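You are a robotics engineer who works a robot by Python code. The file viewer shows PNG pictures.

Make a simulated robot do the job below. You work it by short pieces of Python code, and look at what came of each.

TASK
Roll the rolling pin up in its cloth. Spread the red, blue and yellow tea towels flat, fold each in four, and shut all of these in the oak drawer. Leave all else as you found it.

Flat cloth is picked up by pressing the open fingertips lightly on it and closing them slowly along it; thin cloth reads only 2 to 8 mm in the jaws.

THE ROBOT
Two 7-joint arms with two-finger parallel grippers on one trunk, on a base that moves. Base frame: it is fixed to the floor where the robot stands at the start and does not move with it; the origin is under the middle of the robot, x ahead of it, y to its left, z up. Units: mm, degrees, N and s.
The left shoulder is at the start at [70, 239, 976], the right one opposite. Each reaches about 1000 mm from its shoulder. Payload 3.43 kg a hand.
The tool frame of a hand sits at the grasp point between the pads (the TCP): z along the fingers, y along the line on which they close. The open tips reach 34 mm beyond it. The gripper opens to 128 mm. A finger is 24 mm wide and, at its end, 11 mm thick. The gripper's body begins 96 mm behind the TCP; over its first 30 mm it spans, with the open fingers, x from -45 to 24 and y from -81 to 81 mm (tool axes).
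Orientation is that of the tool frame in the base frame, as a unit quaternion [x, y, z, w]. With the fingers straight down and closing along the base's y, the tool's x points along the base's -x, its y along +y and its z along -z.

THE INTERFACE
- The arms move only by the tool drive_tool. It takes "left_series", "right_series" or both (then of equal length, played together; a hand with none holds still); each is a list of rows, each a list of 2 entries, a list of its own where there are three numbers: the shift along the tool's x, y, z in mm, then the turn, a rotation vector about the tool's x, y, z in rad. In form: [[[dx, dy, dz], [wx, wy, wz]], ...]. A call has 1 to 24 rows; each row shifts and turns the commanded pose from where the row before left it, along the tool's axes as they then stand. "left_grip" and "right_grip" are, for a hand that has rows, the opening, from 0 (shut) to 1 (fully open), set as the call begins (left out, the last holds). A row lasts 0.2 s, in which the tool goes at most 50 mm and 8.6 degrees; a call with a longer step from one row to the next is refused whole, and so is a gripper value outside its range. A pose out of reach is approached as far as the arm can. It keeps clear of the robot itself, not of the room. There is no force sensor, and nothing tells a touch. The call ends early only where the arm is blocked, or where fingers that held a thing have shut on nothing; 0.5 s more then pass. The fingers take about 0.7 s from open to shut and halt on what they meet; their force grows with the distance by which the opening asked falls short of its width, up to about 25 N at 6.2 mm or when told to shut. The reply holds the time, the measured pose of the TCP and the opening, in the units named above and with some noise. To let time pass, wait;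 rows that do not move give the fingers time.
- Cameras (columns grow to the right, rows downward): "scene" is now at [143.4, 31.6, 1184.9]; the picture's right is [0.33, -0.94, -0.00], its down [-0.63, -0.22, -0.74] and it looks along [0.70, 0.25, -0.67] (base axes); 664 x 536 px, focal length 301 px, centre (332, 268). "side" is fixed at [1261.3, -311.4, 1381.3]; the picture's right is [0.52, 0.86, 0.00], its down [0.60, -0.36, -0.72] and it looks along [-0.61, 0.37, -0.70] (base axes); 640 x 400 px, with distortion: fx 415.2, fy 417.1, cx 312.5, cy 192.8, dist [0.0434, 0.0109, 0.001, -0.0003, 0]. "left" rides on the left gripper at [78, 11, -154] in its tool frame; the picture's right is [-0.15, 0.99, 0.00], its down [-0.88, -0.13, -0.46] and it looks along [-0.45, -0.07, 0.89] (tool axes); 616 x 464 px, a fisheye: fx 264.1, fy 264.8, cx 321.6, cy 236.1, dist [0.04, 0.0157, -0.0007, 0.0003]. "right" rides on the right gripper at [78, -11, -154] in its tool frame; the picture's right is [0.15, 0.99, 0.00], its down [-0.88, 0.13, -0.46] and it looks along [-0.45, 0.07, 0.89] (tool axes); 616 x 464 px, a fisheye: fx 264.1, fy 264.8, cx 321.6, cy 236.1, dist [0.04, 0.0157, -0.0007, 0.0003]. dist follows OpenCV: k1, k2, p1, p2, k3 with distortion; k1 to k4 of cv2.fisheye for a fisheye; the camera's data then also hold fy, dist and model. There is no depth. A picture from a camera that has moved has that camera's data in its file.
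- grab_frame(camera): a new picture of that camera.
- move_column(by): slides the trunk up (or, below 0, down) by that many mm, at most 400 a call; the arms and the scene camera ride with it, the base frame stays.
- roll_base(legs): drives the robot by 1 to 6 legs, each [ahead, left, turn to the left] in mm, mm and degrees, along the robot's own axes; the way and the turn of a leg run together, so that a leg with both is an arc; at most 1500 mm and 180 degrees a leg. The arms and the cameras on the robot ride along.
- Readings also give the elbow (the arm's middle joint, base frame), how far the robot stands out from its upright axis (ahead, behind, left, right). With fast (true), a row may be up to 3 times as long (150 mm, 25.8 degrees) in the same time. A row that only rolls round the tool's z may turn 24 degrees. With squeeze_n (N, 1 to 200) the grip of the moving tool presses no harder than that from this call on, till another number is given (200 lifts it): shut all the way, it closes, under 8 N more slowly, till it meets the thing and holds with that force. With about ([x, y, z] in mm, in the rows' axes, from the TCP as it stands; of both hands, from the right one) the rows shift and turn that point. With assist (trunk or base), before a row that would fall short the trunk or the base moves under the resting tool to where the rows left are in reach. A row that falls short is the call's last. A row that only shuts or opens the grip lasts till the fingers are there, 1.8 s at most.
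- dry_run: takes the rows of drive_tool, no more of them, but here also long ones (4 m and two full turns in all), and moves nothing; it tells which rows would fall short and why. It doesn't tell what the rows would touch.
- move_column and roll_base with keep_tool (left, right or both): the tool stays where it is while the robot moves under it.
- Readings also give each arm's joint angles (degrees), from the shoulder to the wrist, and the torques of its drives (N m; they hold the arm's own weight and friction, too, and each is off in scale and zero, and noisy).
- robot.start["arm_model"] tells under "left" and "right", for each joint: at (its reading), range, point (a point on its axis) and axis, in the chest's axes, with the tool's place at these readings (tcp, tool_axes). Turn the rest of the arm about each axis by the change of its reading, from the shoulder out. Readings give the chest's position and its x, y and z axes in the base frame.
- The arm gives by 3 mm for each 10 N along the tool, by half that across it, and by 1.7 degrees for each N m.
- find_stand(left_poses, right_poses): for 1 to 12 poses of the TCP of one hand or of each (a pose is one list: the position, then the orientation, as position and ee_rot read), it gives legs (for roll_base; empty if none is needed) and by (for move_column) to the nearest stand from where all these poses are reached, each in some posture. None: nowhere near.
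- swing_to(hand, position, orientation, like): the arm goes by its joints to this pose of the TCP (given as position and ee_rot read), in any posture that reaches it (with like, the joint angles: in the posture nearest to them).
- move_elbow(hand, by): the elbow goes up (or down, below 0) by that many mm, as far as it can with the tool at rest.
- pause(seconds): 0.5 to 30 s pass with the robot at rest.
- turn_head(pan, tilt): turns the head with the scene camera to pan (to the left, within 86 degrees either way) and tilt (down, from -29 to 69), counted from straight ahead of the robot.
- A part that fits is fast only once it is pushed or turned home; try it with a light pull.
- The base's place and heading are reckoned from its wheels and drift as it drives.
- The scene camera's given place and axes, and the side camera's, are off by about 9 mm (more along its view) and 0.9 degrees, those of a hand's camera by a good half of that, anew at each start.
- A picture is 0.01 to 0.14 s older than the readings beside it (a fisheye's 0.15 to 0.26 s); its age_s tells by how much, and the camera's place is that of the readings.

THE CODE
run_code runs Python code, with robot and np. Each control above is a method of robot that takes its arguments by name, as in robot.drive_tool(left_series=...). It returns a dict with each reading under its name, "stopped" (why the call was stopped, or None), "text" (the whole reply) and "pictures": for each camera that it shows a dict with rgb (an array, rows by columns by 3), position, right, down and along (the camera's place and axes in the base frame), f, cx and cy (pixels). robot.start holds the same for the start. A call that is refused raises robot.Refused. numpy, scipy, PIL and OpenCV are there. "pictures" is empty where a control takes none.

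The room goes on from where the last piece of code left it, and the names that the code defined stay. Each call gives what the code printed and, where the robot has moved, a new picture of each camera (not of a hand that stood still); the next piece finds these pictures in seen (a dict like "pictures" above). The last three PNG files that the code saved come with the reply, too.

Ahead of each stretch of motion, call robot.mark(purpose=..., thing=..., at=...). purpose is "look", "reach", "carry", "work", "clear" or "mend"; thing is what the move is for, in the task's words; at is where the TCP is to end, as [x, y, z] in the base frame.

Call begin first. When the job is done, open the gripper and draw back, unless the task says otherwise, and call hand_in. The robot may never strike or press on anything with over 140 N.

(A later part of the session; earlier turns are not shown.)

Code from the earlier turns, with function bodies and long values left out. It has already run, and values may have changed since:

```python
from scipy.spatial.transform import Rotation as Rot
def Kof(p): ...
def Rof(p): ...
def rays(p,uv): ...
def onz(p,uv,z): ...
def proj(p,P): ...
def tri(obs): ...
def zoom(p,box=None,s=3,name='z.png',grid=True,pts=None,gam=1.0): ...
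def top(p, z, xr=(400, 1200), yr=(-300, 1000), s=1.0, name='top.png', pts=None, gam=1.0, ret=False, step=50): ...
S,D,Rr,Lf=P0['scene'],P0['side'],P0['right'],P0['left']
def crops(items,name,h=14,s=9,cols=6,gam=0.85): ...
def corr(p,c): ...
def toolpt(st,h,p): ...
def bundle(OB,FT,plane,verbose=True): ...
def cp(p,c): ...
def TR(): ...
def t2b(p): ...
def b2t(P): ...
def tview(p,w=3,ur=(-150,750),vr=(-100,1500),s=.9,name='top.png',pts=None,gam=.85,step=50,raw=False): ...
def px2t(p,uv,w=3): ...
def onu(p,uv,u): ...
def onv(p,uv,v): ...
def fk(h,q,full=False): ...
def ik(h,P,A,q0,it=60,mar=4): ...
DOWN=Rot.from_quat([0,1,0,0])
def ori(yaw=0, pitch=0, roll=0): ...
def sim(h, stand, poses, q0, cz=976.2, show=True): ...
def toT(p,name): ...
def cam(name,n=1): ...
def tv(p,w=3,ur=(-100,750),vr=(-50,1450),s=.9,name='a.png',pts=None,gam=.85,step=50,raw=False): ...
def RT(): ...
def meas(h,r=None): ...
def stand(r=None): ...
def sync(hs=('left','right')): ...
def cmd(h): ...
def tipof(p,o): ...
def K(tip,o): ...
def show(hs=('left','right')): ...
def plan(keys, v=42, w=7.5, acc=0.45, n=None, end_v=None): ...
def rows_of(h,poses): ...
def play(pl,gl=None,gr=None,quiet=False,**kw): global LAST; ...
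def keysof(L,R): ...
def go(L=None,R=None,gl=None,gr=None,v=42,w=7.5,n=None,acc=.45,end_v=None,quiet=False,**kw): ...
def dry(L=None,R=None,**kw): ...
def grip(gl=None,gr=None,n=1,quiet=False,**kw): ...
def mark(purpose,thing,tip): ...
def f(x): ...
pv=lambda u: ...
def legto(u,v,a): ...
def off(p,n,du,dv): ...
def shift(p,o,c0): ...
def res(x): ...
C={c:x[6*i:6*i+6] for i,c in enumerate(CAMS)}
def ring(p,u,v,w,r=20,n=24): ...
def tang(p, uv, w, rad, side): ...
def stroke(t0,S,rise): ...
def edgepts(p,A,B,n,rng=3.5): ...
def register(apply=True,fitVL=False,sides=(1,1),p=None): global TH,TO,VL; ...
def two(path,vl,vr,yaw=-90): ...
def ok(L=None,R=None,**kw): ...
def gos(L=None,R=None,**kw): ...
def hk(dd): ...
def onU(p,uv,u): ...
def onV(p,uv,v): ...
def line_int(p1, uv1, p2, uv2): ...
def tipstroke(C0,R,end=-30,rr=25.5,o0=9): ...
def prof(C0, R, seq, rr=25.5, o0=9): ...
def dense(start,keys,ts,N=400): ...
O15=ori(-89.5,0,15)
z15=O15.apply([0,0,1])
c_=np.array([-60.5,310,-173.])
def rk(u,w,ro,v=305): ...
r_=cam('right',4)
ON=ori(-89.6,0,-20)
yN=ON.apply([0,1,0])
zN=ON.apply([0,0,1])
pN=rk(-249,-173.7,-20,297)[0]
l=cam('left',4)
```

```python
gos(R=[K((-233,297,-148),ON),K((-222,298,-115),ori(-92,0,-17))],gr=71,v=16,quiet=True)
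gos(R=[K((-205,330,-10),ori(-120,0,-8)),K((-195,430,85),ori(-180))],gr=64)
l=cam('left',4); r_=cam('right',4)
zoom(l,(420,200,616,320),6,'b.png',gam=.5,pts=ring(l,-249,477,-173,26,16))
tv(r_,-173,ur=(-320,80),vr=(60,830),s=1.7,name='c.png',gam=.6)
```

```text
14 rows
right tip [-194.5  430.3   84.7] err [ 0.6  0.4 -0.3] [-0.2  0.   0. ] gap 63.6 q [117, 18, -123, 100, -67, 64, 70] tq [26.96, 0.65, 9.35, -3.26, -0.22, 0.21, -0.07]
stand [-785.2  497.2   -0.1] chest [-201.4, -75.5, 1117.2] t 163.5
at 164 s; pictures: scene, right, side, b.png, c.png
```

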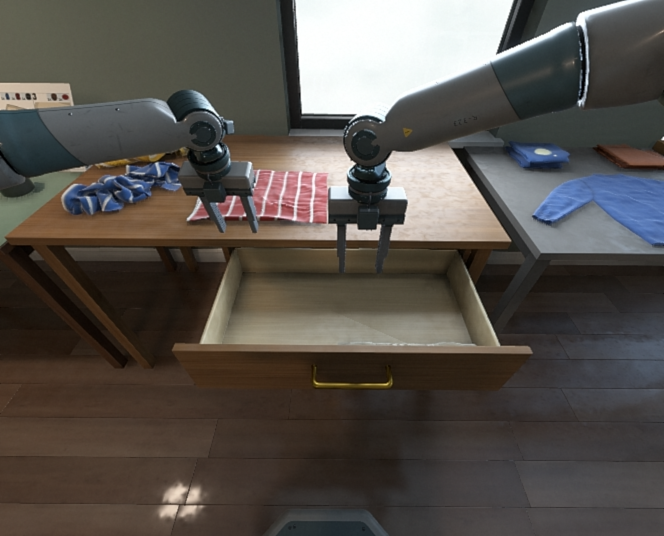

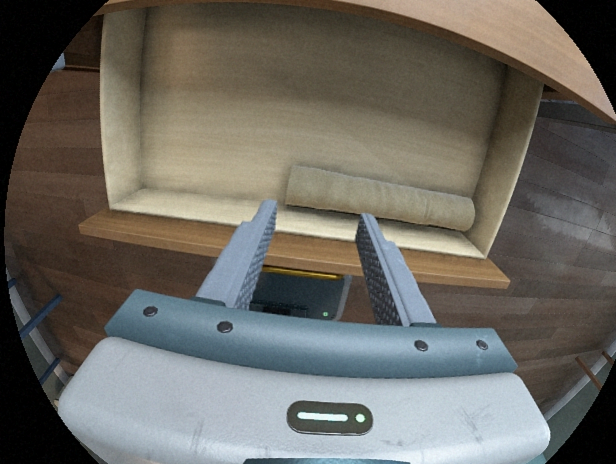

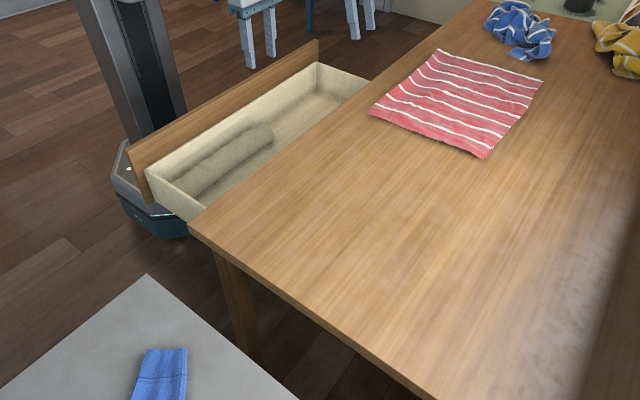

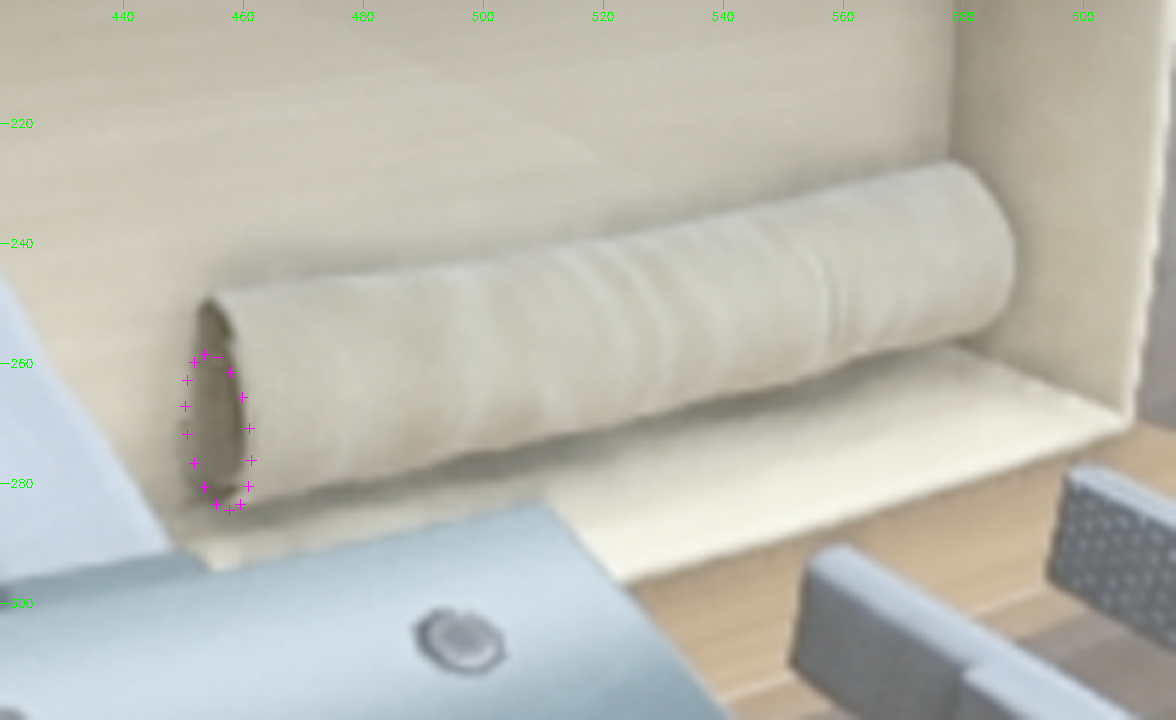

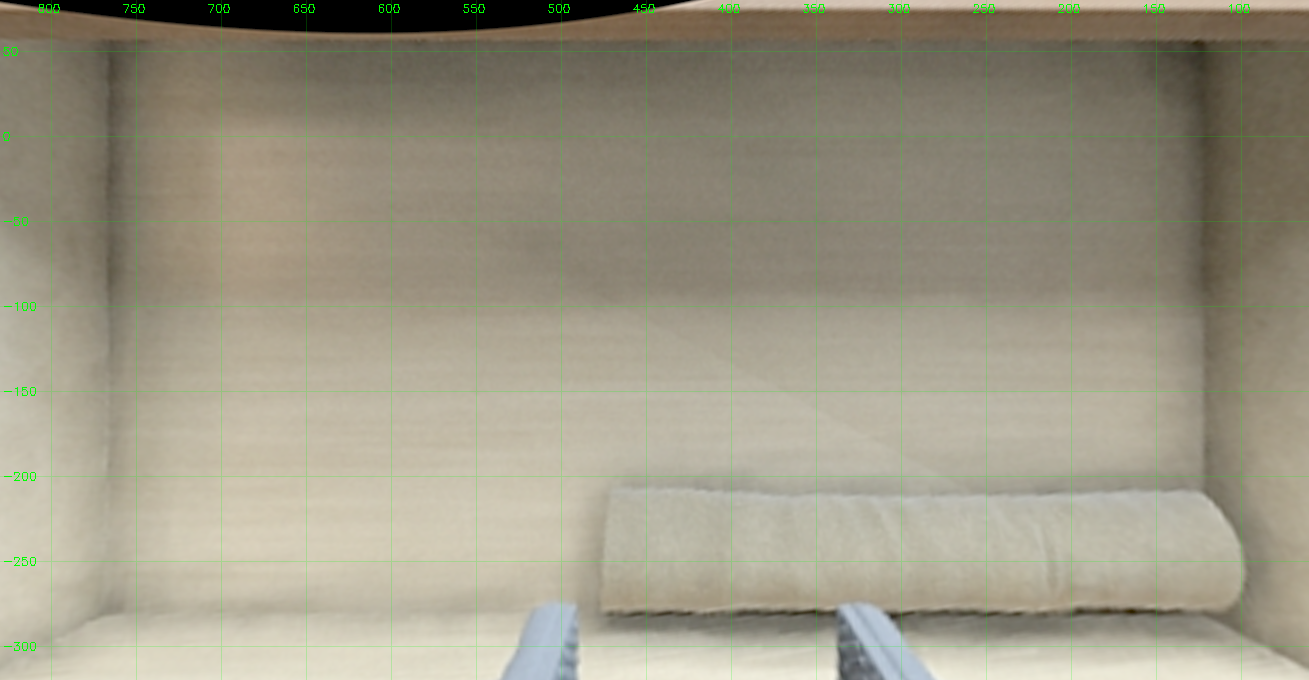

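```python
mark('reach','red tea towel',(180,706,123))
LAST=robot.roll_base(legs=[legto(-535,500,0)]); sync(); show()
register(sides=(1,0))
s=cam('scene',3); l=cam('left',3); r_=cam('right',3)
tv(l,8,ur=(0,450),vr=(450,980),s=2,name='a.png'); tv(s,8,ur=(-350,450),vr=(0,1000),s=1.2,name='b.png',gam=.7)
```

```text
left tip [179.7 712.3  88.6] err [0. 0. 0.] [0. 0. 0.] gap 63.8 q [98, 36, -98, 93, 85, -79, -123] tq [28.91, -2.11, 10.67, 0.82, -0.14, 0.09, 0.15]
right tip [ 56.1 436.1  83.8] err [0. 0. 0.] [0. 0. 0.] gap 63.6 q [117, 18, -123, 100, -67, 64, 70] tq [28.0, 0.76, 9.31, -3.03, -0.22, 0.35, 0.06]
stand [-537.1  498.6    0.6] chest [30.2, 20.3, 1117.0] t 166.1
reg du,dv,dth,dVL [0.83, -0.09, 0.01, 0.0] n 52 25 0 inl 52 25 0
at 166 s; pictures: scene, right, left, side, a.png, b.png
```

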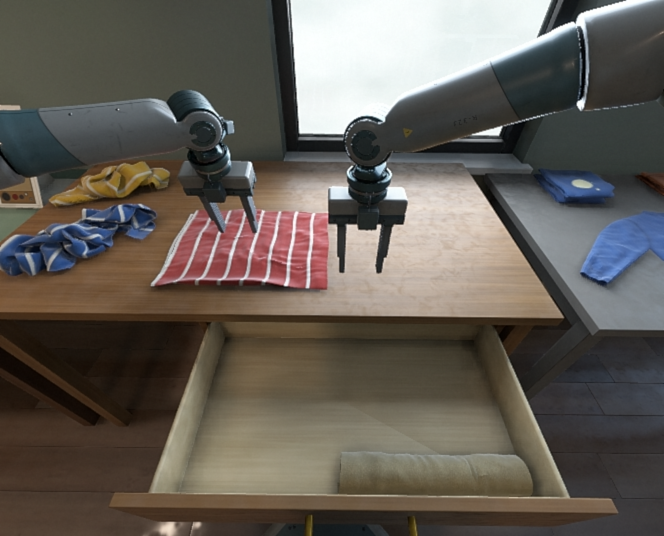

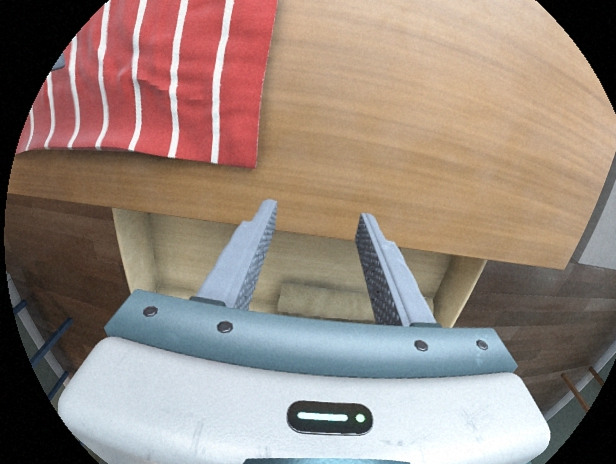

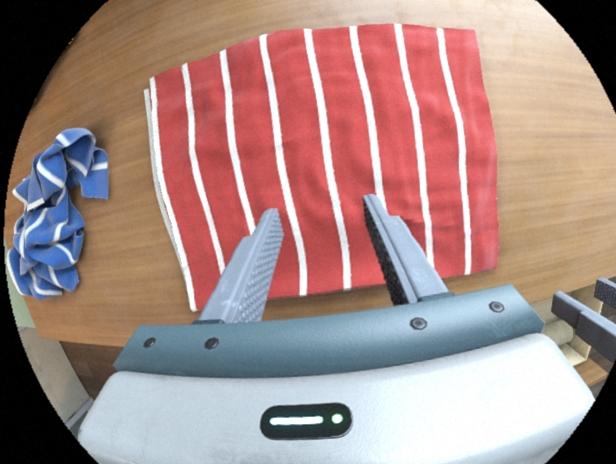

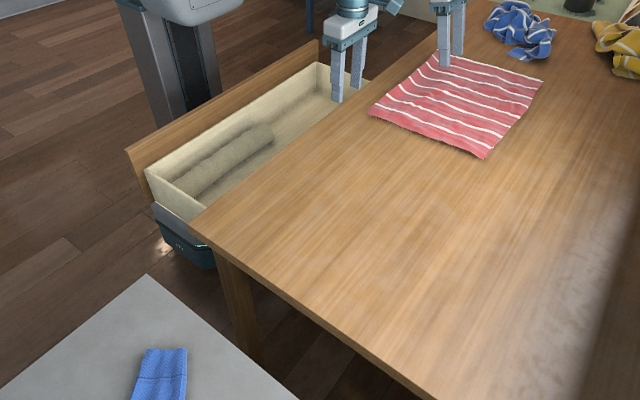

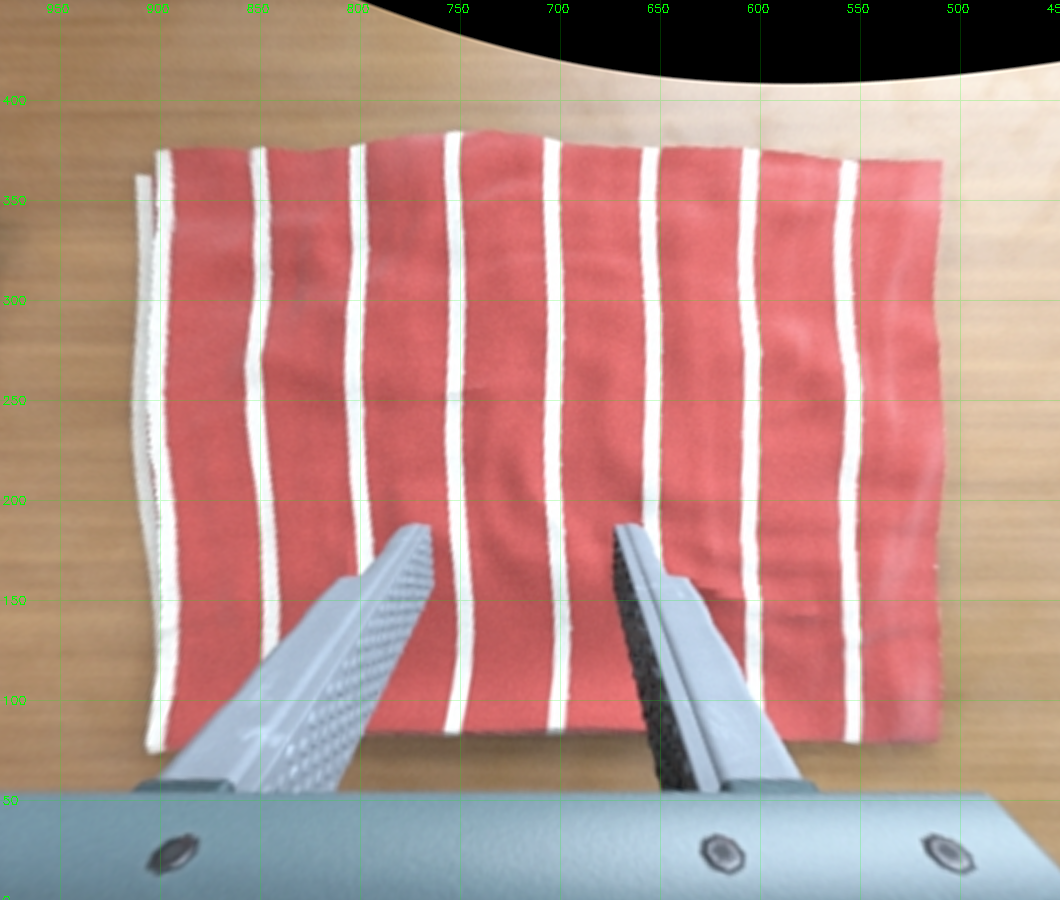

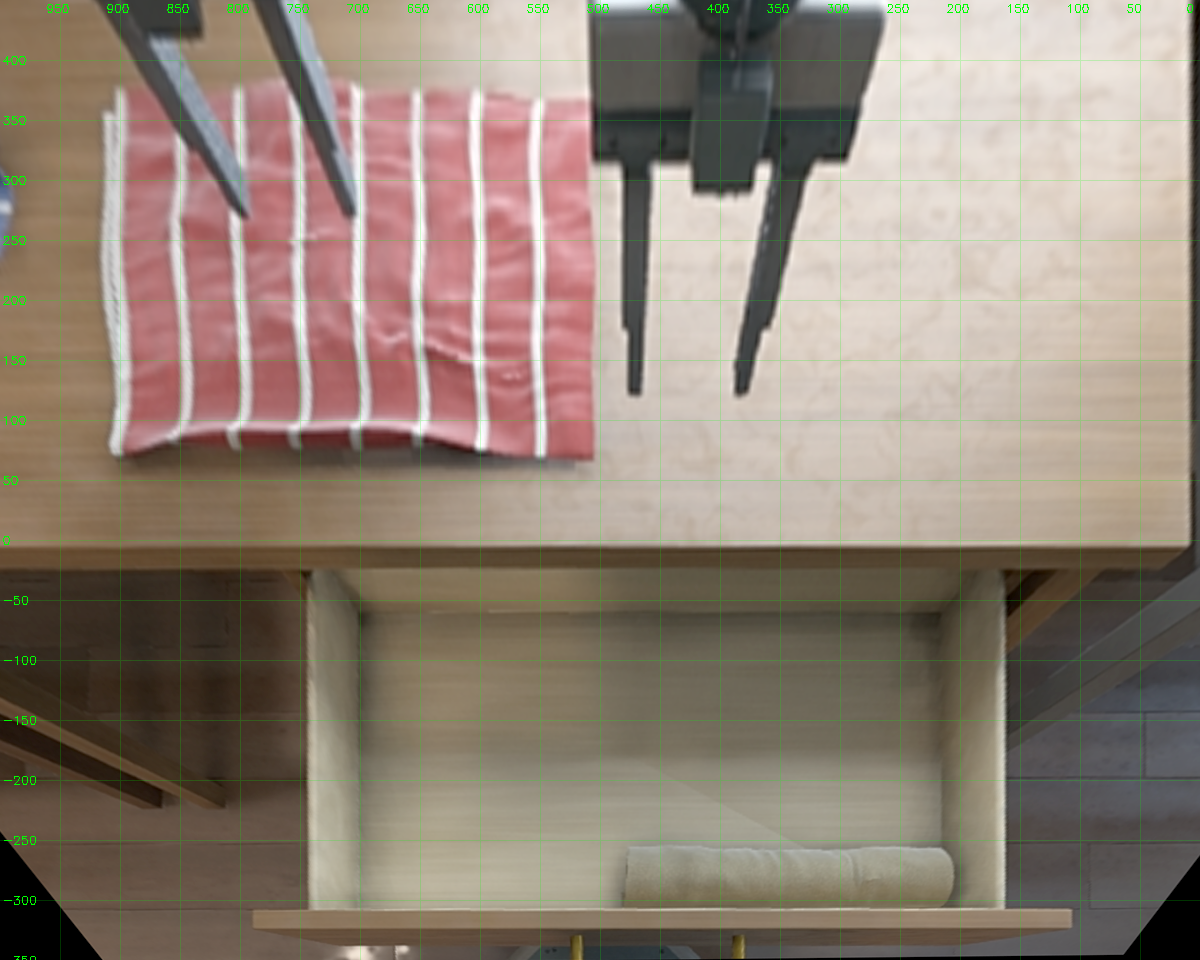

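```python
OP=ori(-180,-10)
mark('reach','red tea towel',(108,708,38))
gos(L=[K((300,709,75),OP),K((347,709,35),OP),K((348,709,14),OP)],R=[K((85,620,75),ori(-180,-6)),K((113,706,40),OP),K((114,708,16),OP)],end_v=.3,quiet=True)
gos(L=[K((348,709,3.5),OP)],R=[K((114,708,3.5),OP)],v=5)
```

```text
10 rows; left hand would fall short: row 8, 9 (row 8: the arm would meet the other arm; short by 9.0 mm and 0.0 degrees; another posture of the arm reaches the last pose; with assist the robot looks for a place from which the rows are in reach)
right hand would fall short: row 9 (row 9: the arm would meet the other arm; short by 12.0 mm and 0.0 degrees; the last pose is in reach with the trunk moved by 100.0 mm; with assist the robot looks for a place from which the rows are in reach)
Traceback (most recent call last):
  File "code73", line 4, in <module>
    gos(L=[K((300,709,75),OP),K((347,709,35),OP),K((348,709,14),OP)],R=[K((85,620,75),ori(-180,-6)),K((113,706,40),OP),K((114,708,16),OP)],end_v=.3,quiet=True)
    ~~~^^^^^^^^^^^^^^^^^^^^^^^^^^^^^^^^^^^^^^^^^^^^^^^^^^^^^^^^^^^^^^^^^^^^^^^^^^^^^^^^^^^^^^^^^^^^^^^^^^^^^^^^^^^^^^^^^^^^^^^^^^^^^^^^^^^^^^^^^^^^^^^^^^^^^^^^
  File "code40", line 9, in gos
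    if not ok(L,R,**kw): raise RuntimeError('not in reach; nothing moved')
                         ^^^^^^^^^^^^^^^^^^^^^^^^^^^^^^^^^^^^^^^^^^^^^^^^^
RuntimeError: not in reach; nothing moved
at 166 s; pictures: scene, side
```

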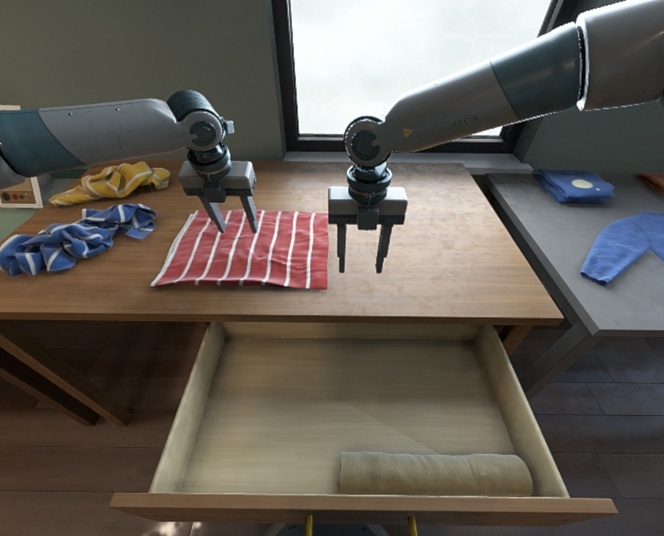

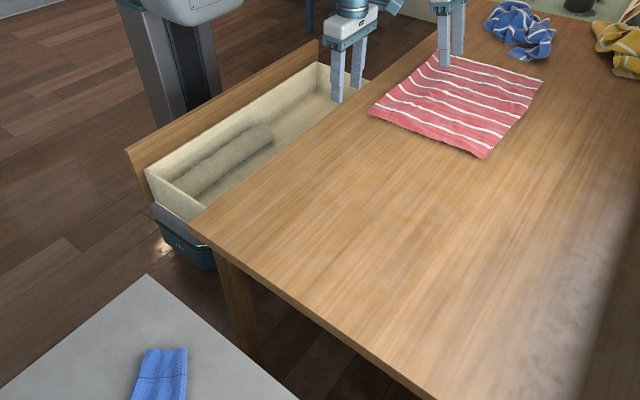

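```python
D0=corr(D,C['side'])
for z in (200,250,300): print(z,onz(D0,[(184,175),(241,155),(173,155)],z))
def segd(a,b,c,d):
    t=np.linspace(0,1,25)[:,None]; A=a+(b-a)*t; B=c+(d-c)*t
    return np.linalg.norm(A[:,None]-B[None],axis=2).min()
def both(stn,Ls,Rs,cz=None):
    cz=cz or LAST['chest position'][2]; Rz=Rot.from_euler('z',stn[2],degrees=True)
    a=sim('left',stn,Ls,LAST['left_joint angles'],cz,False); b=sim('right',stn,Rs,LAST['right_joint angles'],cz,False)
    for x,y in zip(a,b):
        TL,_,pl,_=fk('left',x[0],True); TRr,_,pr,_=fk('right',y[0],True)
        dm=min(segd(p,q,r,s_) for p,q in((pl[3],pl[5]),(pl[5],TL)) for r,s_ in((pr[3],pr[5]),(pr[5],TRr)))
        print('L',x[0].round(0),round(x[1]),'R',y[0].round(0),round(y[1]),'dist',round(dm))
for stn in [(-535,500,0),(-480,630,0),(-480,690,0)]:
    print(stn); both(stn,[K((348,709,3),OP),K((300,709,220),OP)],[K((114,708,3),OP),K((66,708,220),OP)])
print('place')
for stn in [(-620,420,0),(-620,330,0)]:
    print(stn); both(stn,[K((-20,407,-20),ori(-90,-10,20)),K((-190,407,-165),ori(-90,-10))],[K((-20,173,-20),ori(-90,-10,20)),K((-190,173,-165),ori(-90,-10))])
```

```text
200 [[-128.4 -108.7  200. ]
 [-125.6  149.7  200. ]
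 [-279.7 -106.9  200. ]]
250 [[ -69.7 -117.5  250. ]
 [ -67.   130.   250. ]
 [-214.5 -115.7  250. ]]
300 [[ -10.9 -126.3  300. ]
 [  -8.3  110.3  300. ]
 [-149.4 -124.6  300. ]]
(-535, 500, 0)
L [  85.    4.  -78.   15.   76.  -78. -168.] 1 R [  99.  -17. -116.   60.  -78.   68.   75.] 0 dist 26
L [  99.   16.  -79.   42.   82.  -97. -154.] 0 R [ 116.  -13. -101.   66.  -69.   83.   76.] 0 dist 82
(-480, 630, 0)
L [  88.    7.  -96.   46.   87.  -76. -140.] 0 R [ 108.   -0. -122.   94.  -83.   58.   90.] 0 dist 130
L [ 104.   12.  -91.   58.   94.  -92. -134.] 0 R [ 123.    5. -106.   97.  -67.   75.   86.] 0 dist 150
(-480, 690, 0)
L [  87.   -1.  -96.   37.   87.  -77. -141.] 0 R [ 109.    7. -124.  100.  -86.   57.   89.] 0 dist 128
L [ 104.    5.  -90.   52.   93.  -93. -133.] 0 R [ 125.   13. -108.  104.  -68.   74.   84.] 0 dist 153
place
(-620, 420, 0)
L [ 85.   9. -98. 102.  64. -93.   3.] 0 R [ 105.   51. -126.  119. -113.   49.  -11.] 0 dist 231
L [  71.    8. -104.  106.   69.  -90.   13.] 0 R [  86.   53. -126.  124. -114.   50.  -13.] 0 dist 231
(-620, 330, 0)
L [ 85.  21. -99. 111.  62. -92.  -0.] 0 R [ 104.   39. -125.  120. -116.   51.    3.] 0 dist 231
L [  71.   20. -105.  115.   66.  -89.   10.] 0 R [  85.   40. -125.  124. -117.   52.    2.] 0 dist 231
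at 166 s; pictures: none, as the robot has not moved
```

```python
mark('reach','red tea towel',(108,708,38))
LAST=robot.roll_base(legs=[legto(-465,640,0)]); sync(); show()
register(sides=(1,1))
gos(L=[K((335,740,70),OP),K((347,711,35),OP),K((348,709,14),OP)],R=[K((115,680,70),ori(-180,-7)),K((114,706,40),OP),K((114,708,16),OP)],end_v=.3,quiet=True)
gos(L=[K((348,709,3.5),OP)],R=[K((114,708,3.5),OP)],v=5)
```

```text
left tip [254.6 845.5  87.9] err [0. 0. 0.] [0. 0. 0.] gap 63.8 q [98, 36, -98, 93, 85, -79, -123] tq [28.98, -1.94, 11.16, 0.67, -0.13, 0.09, 0.12]
right tip [127.7 571.   83.7] err [0. 0. 0.] [0. 0. 0.] gap 63.6 q [117, 18, -123, 100, -67, 64, 70] tq [28.11, 0.7, 9.16, -3.27, -0.16, 0.43, 0.05]
stand [-461.7  643.3   -0.2] chest [44.4, 179.1, 1117.0] t 167.9
reg du,dv,dth,dVL [0.6, -1.21, -0.07, 0.0] n 55 25 16 inl 55 25 10
4 rows
left tip [348.  707.9   6.1] err [-0.1 -1.1  2.6] [ 0.2 -0.2 -0.2] gap 63.8 q [90, 10, -98, 56, 86, -76, -133] tq [29.63, -1.63, 7.31, 0.29, 0.03, -0.17, 0.04]
right tip [113.4 707.1   5.6] err [-0.6 -0.9  2.2] [ 0.1  0.1 -0.2] gap 63.6 q [113, -1, -126, 99, -81, 53, 93] tq [24.04, 3.11, 6.95, -2.93, -0.14, 0.26, -0.06]
stand [-461.1  642.9   -0.4] chest [43.9, 177.8, 1117.3] t 171.0
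at 171 s; pictures: scene, right, left, side
```

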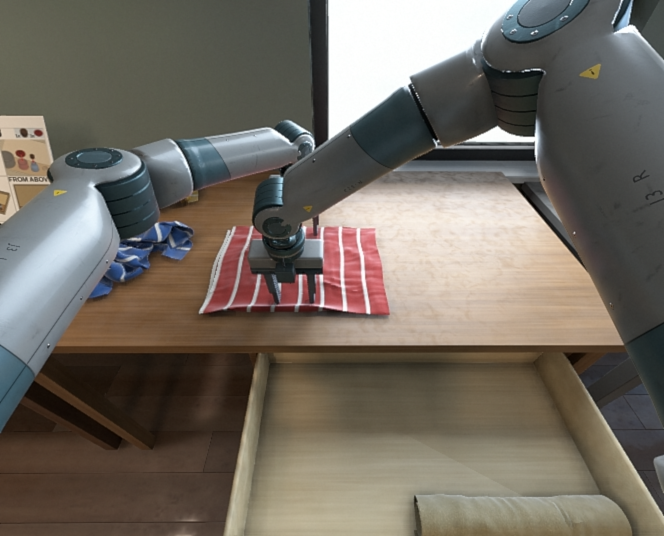

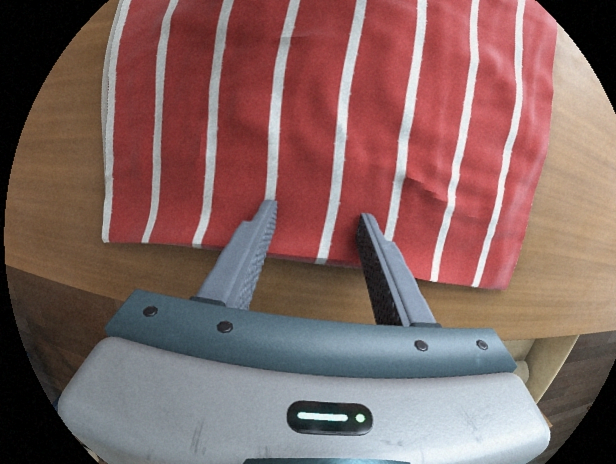

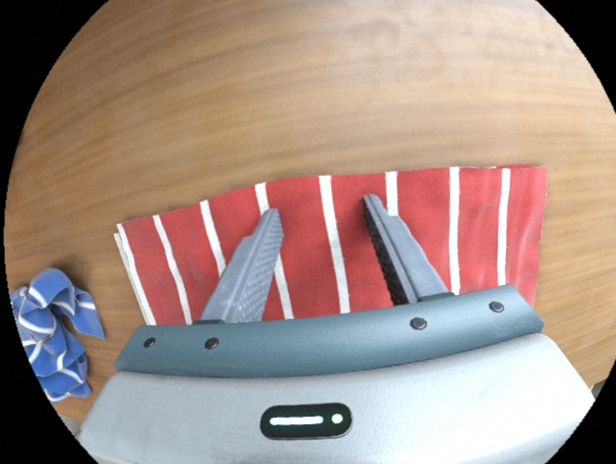

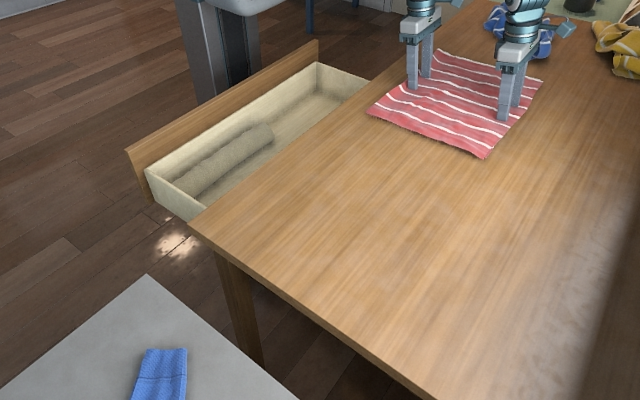

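```python
grip(gl=0,gr=0,squeeze_n=24)
l=cam('left',3); zoom(l,(100,120,560,340),3,'a.png',gam=.8)
d=cam('side',3); zoom(d,(350,30,570,180),6,'b.png')
```

```text
1 rows
left tip [347.9 708.3   6. ] err [-0.1 -0.7  2.6] [ 0.1  0.1 -0.1] gap 12.0 q [90, 10, -98, 55, 86, -76, -134] tq [29.84, -0.95, 7.21, 1.02, 0.01, 0.28, 0.15]
right tip [113.5 707.3   5.7] err [-0.5 -0.7  2.2] [-0.  -0.  -0.1] gap 12.6 q [113, -1, -126, 99, -81, 53, 93] tq [24.38, 3.66, 6.93, -2.47, -0.19, 0.39, -0.02]
stand [-461.1  642.9   -0.4] chest [43.6, 177.8, 1117.1] t 173.0
at 173 s; pictures: scene, right, left, side, a.png, b.png
```

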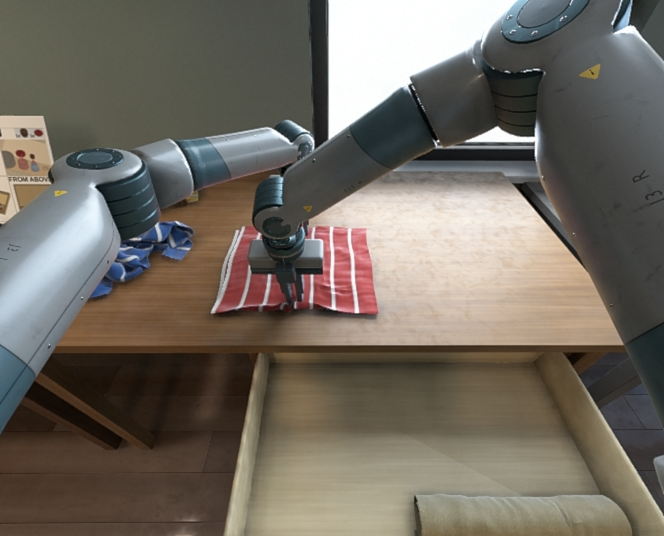

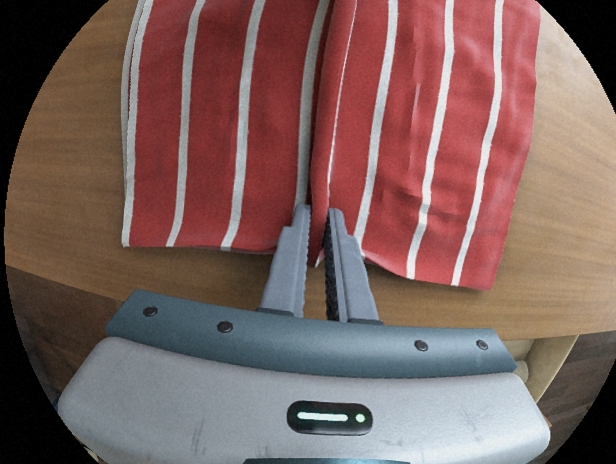

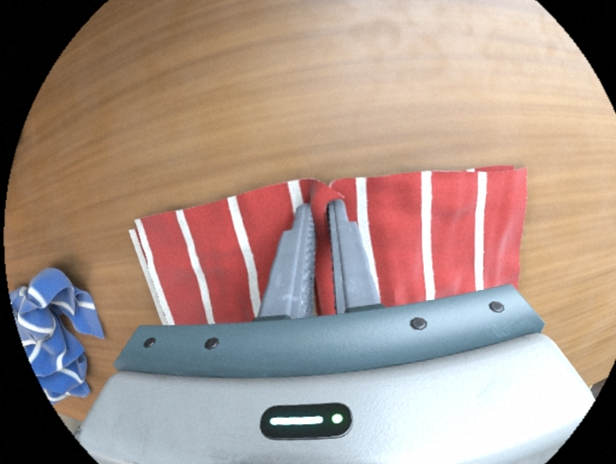

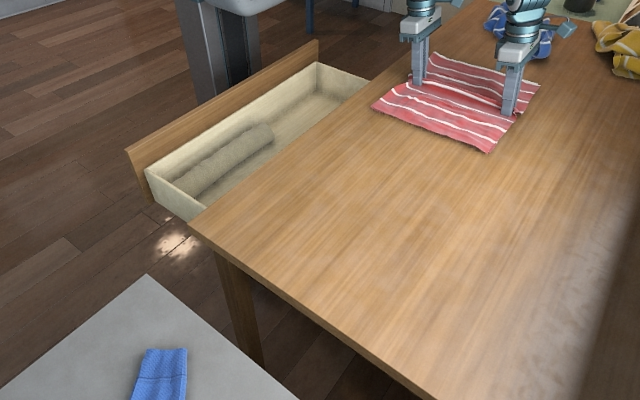

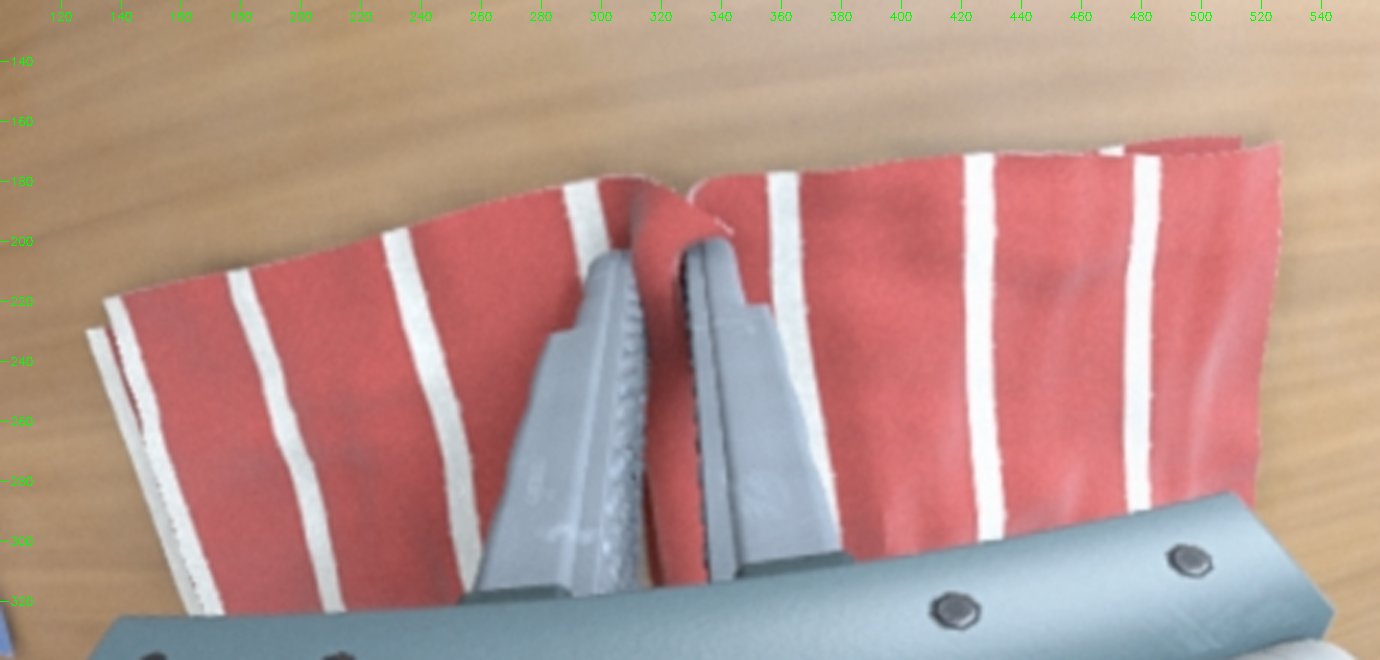

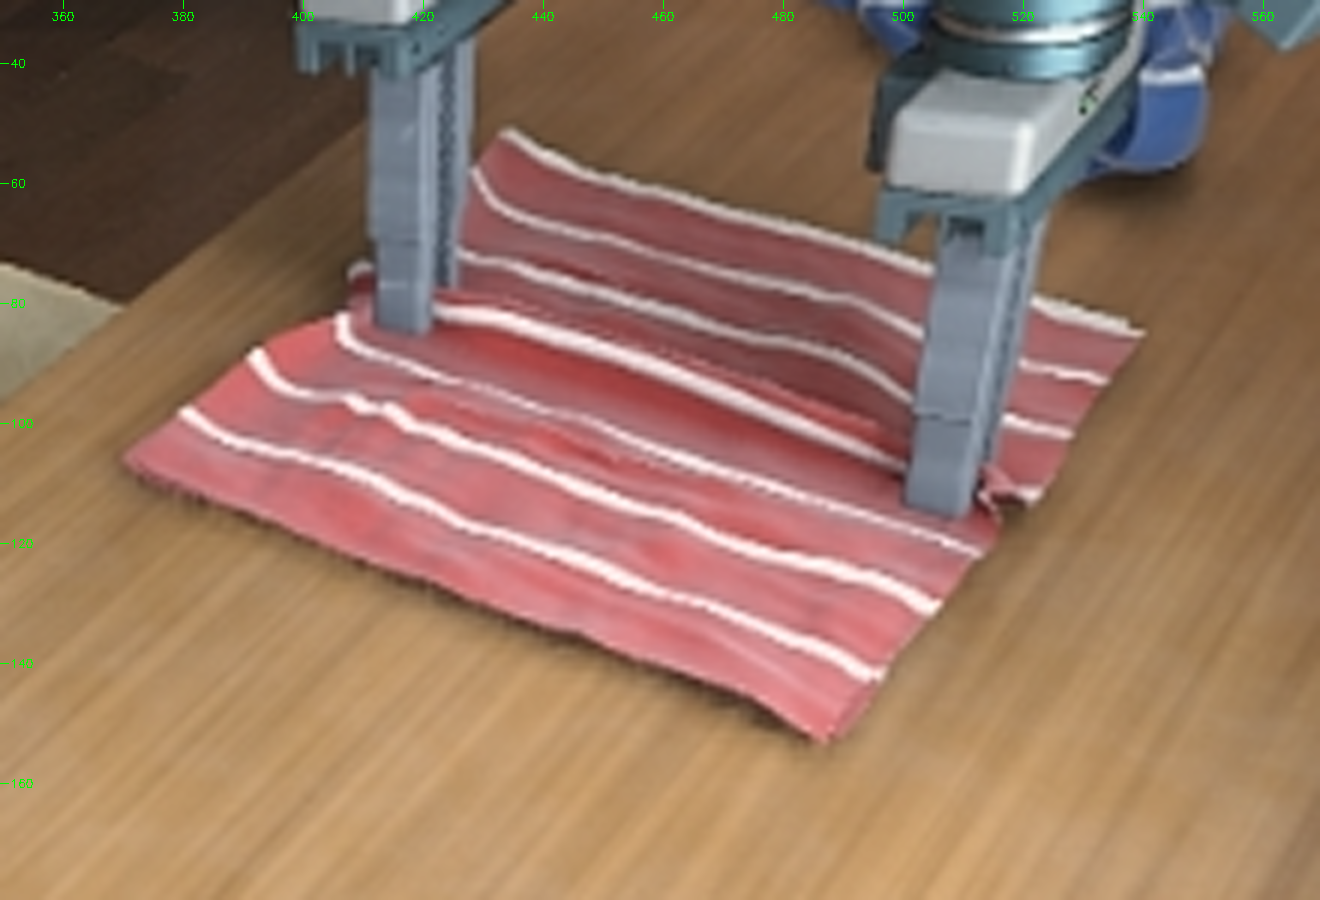

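```python
def rig(path,d,pl=-10,pr=-10):
    # path rows: (u,v,w,yaw,roll); the line between the hands is the tool x axis; left hand on the +x side
    L=[];R=[]
    for u,v,w,yaw,ro in path:
        ax=Rot.from_euler('z',yaw,degrees=True).apply([-1,0,0]); B=Rot.from_euler('z',yaw,degrees=True)*Rot.from_euler('x',ro,degrees=True)
        L.append(K(np.array([u,v,w])+d*ax,B*Rot.from_euler('y',-pl,degrees=True)*DOWN)); R.append(K(np.array([u,v,w])-d*ax,B*Rot.from_euler('y',-pr,degrees=True)*DOWN))
    return dict(L=L,R=R)
mark('work','red tea towel',(120,435,250))
pth=[(231,708.5,60,-180,0),(226,706,175,-179,0),(205,680,222,-160,0),(165,620,225,-125,0),(122,555,220,-90,0)]
gos(**rig(pth,117.5),v=32,w=7,end_v=.3)
s=cam('scene',3); zoom(s,(230,100,500,300),5,'a.png',gam=.7)
d=cam('side',3); zoom(d,(300,0,520,150),6,'b.png')
```

```text
21 rows
left tip [121.6 671.5 220.5] err [-0.4 -1.   0.5] [0.1 0.1 0. ] gap 11.8 q [112, 13, -96, 90, 109, -99, -14] tq [27.43, 1.3, 9.44, -1.87, -0.02, -0.51, 0.07]
right tip [121.7 435.8 220.2] err [-0.4 -1.9  0.2] [ 0.3 -0.1 -0.2] gap 12.3 q [117, 44, -102, 102, -65, 84, -34] tq [24.6, -3.62, 10.58, -3.51, -0.15, 0.37, 0.02]
stand [-461.1  642.9   -0.4] chest [44.5, 176.5, 1116.7] t 178.4
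at 179 s; pictures: scene, right, left, side, a.png, b.png
```

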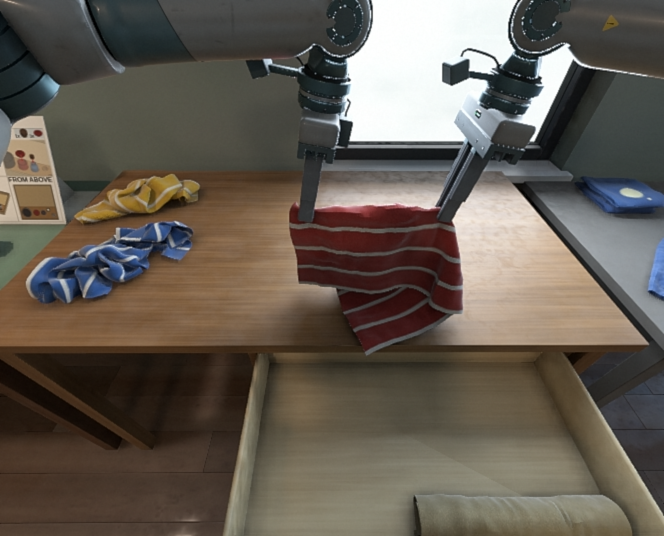

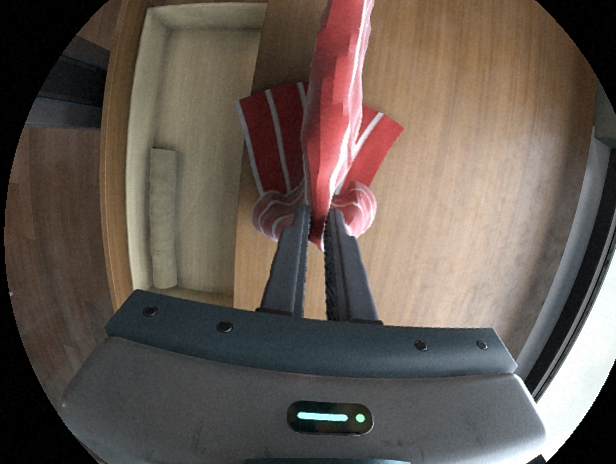

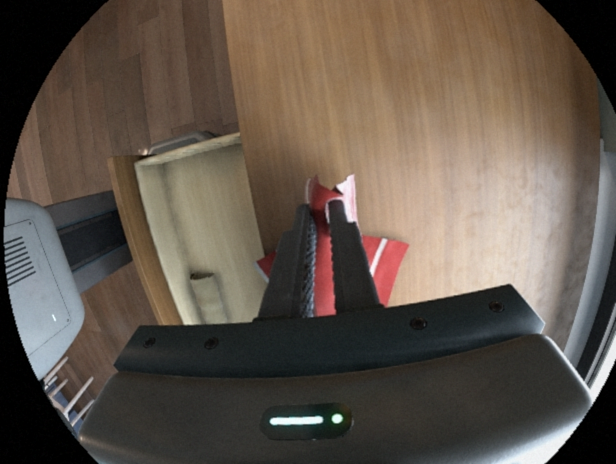

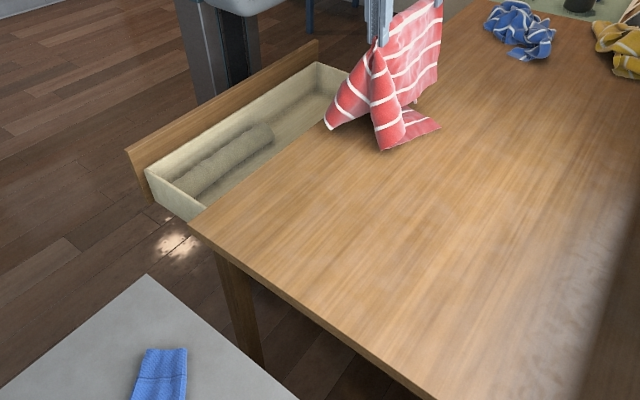

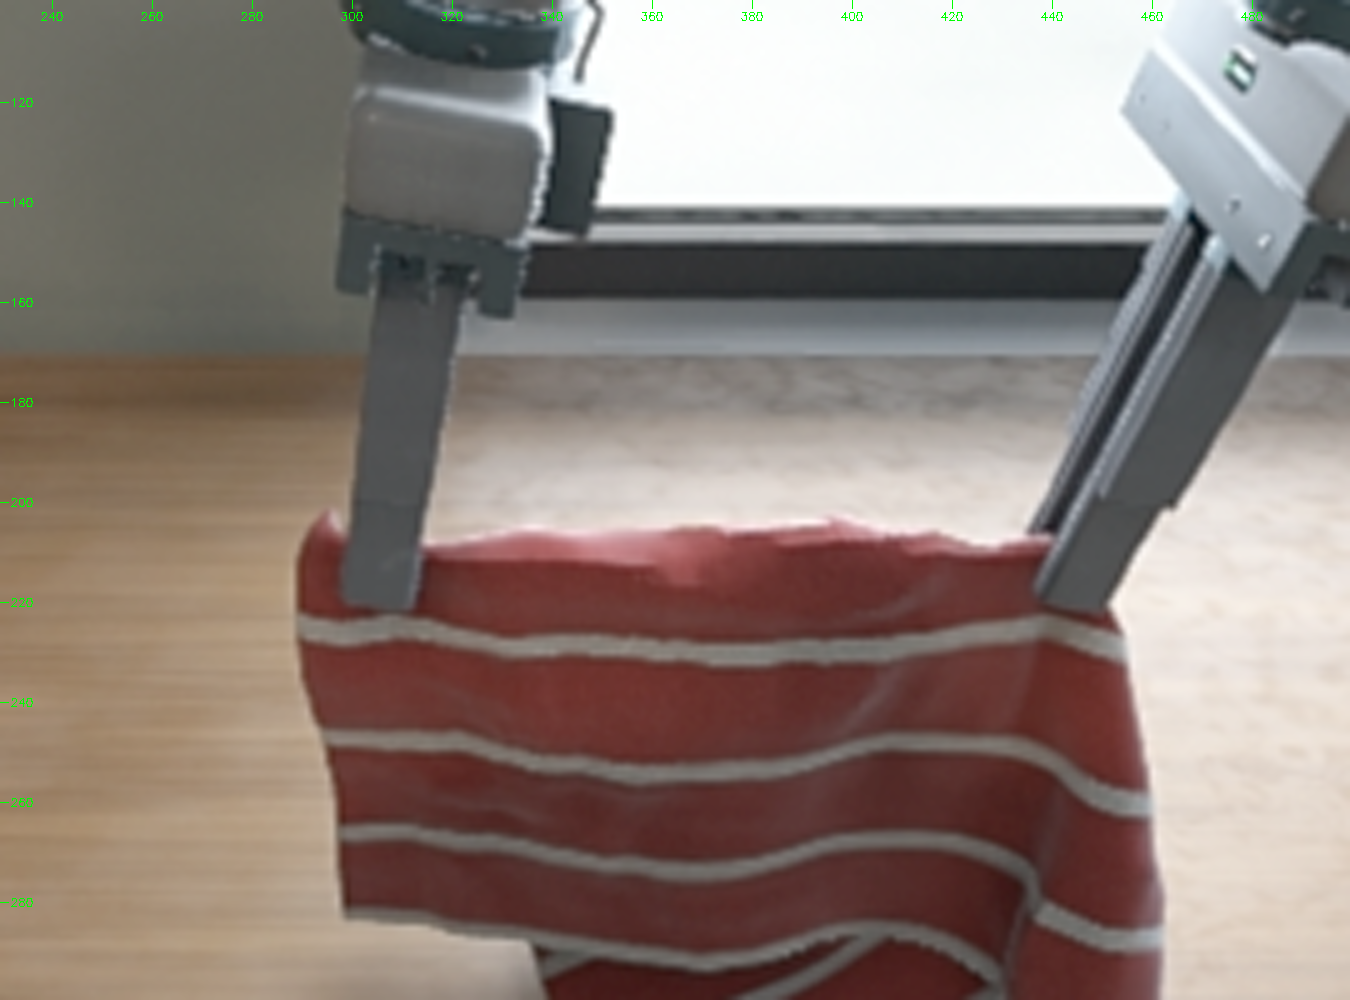

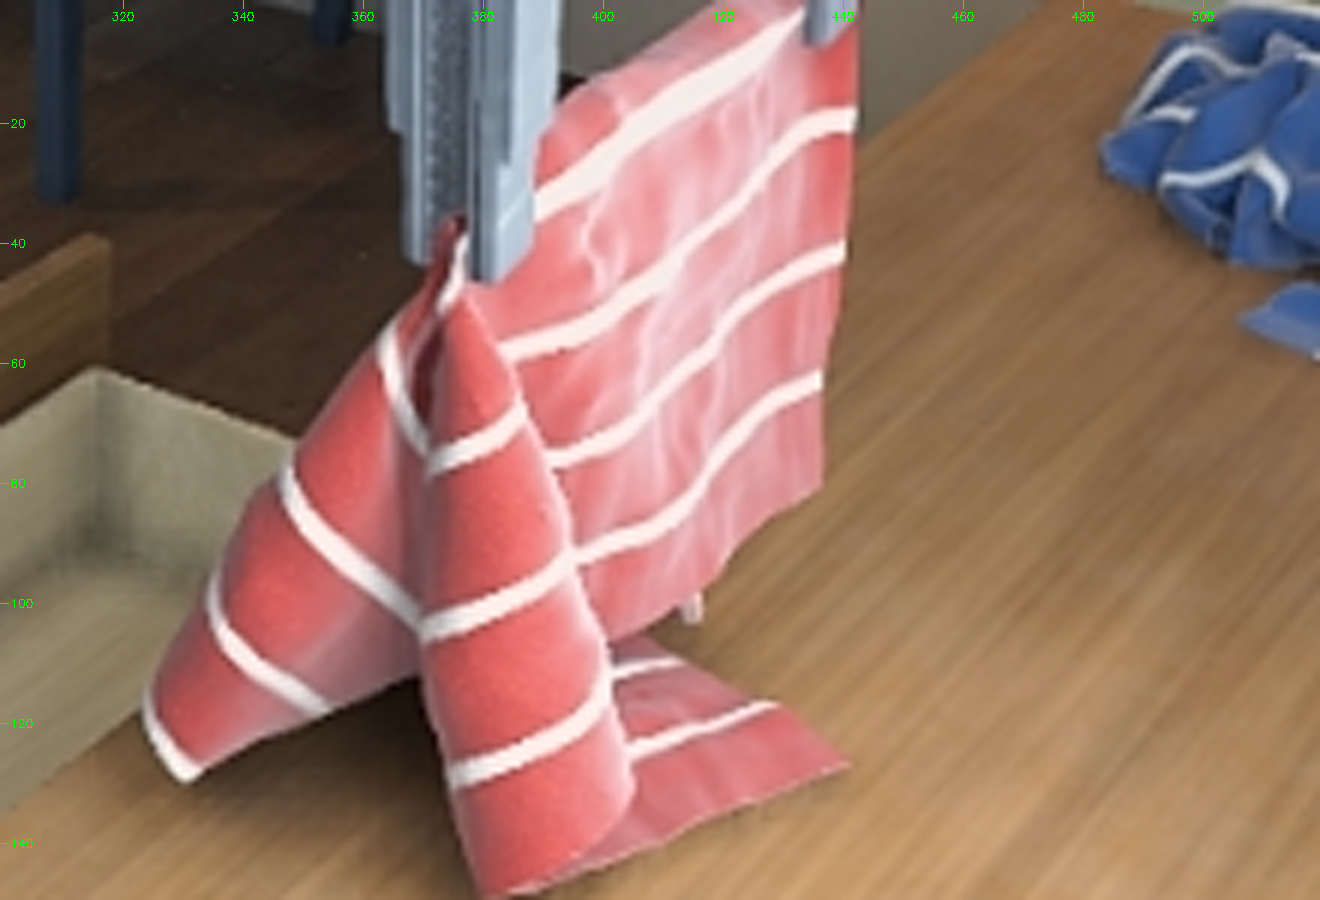

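```python
grip(gl=0,gr=0,squeeze_n=200)
l=cam('left',3); r_=cam('right',3); s=cam('scene',3)
zoom(l,(240,140,430,330),5,'a.png',gam=.7); zoom(r_,(210,60,430,290),4,'b.png',gam=.7)
tv(r_,4,ur=(-100,400),vr=(300,800),s=1.8,name='c.png')
```

```text
1 rows
left tip [121.6 671.5 220.5] err [-0.4 -1.   0.5] [0.1 0.1 0. ] gap 11.8 q [112, 13, -96, 90, 109, -99, -14] tq [27.73, 0.73, 9.31, -1.72, -0.07, -0.46, 0.07]
right tip [120.8 435.9 219.9] err [-1.2 -1.7 -0.1] [ 0.3 -0.1 -0.2] gap 12.3 q [117, 44, -102, 102, -65, 84, -34] tq [24.7, -2.81, 10.45, -3.13, -0.31, 0.22, 0.04]
stand [-461.1  642.9   -0.4] chest [44.5, 176.4, 1116.7] t 179.1
at 179 s; pictures: scene, side, a.png, b.png, c.png
```

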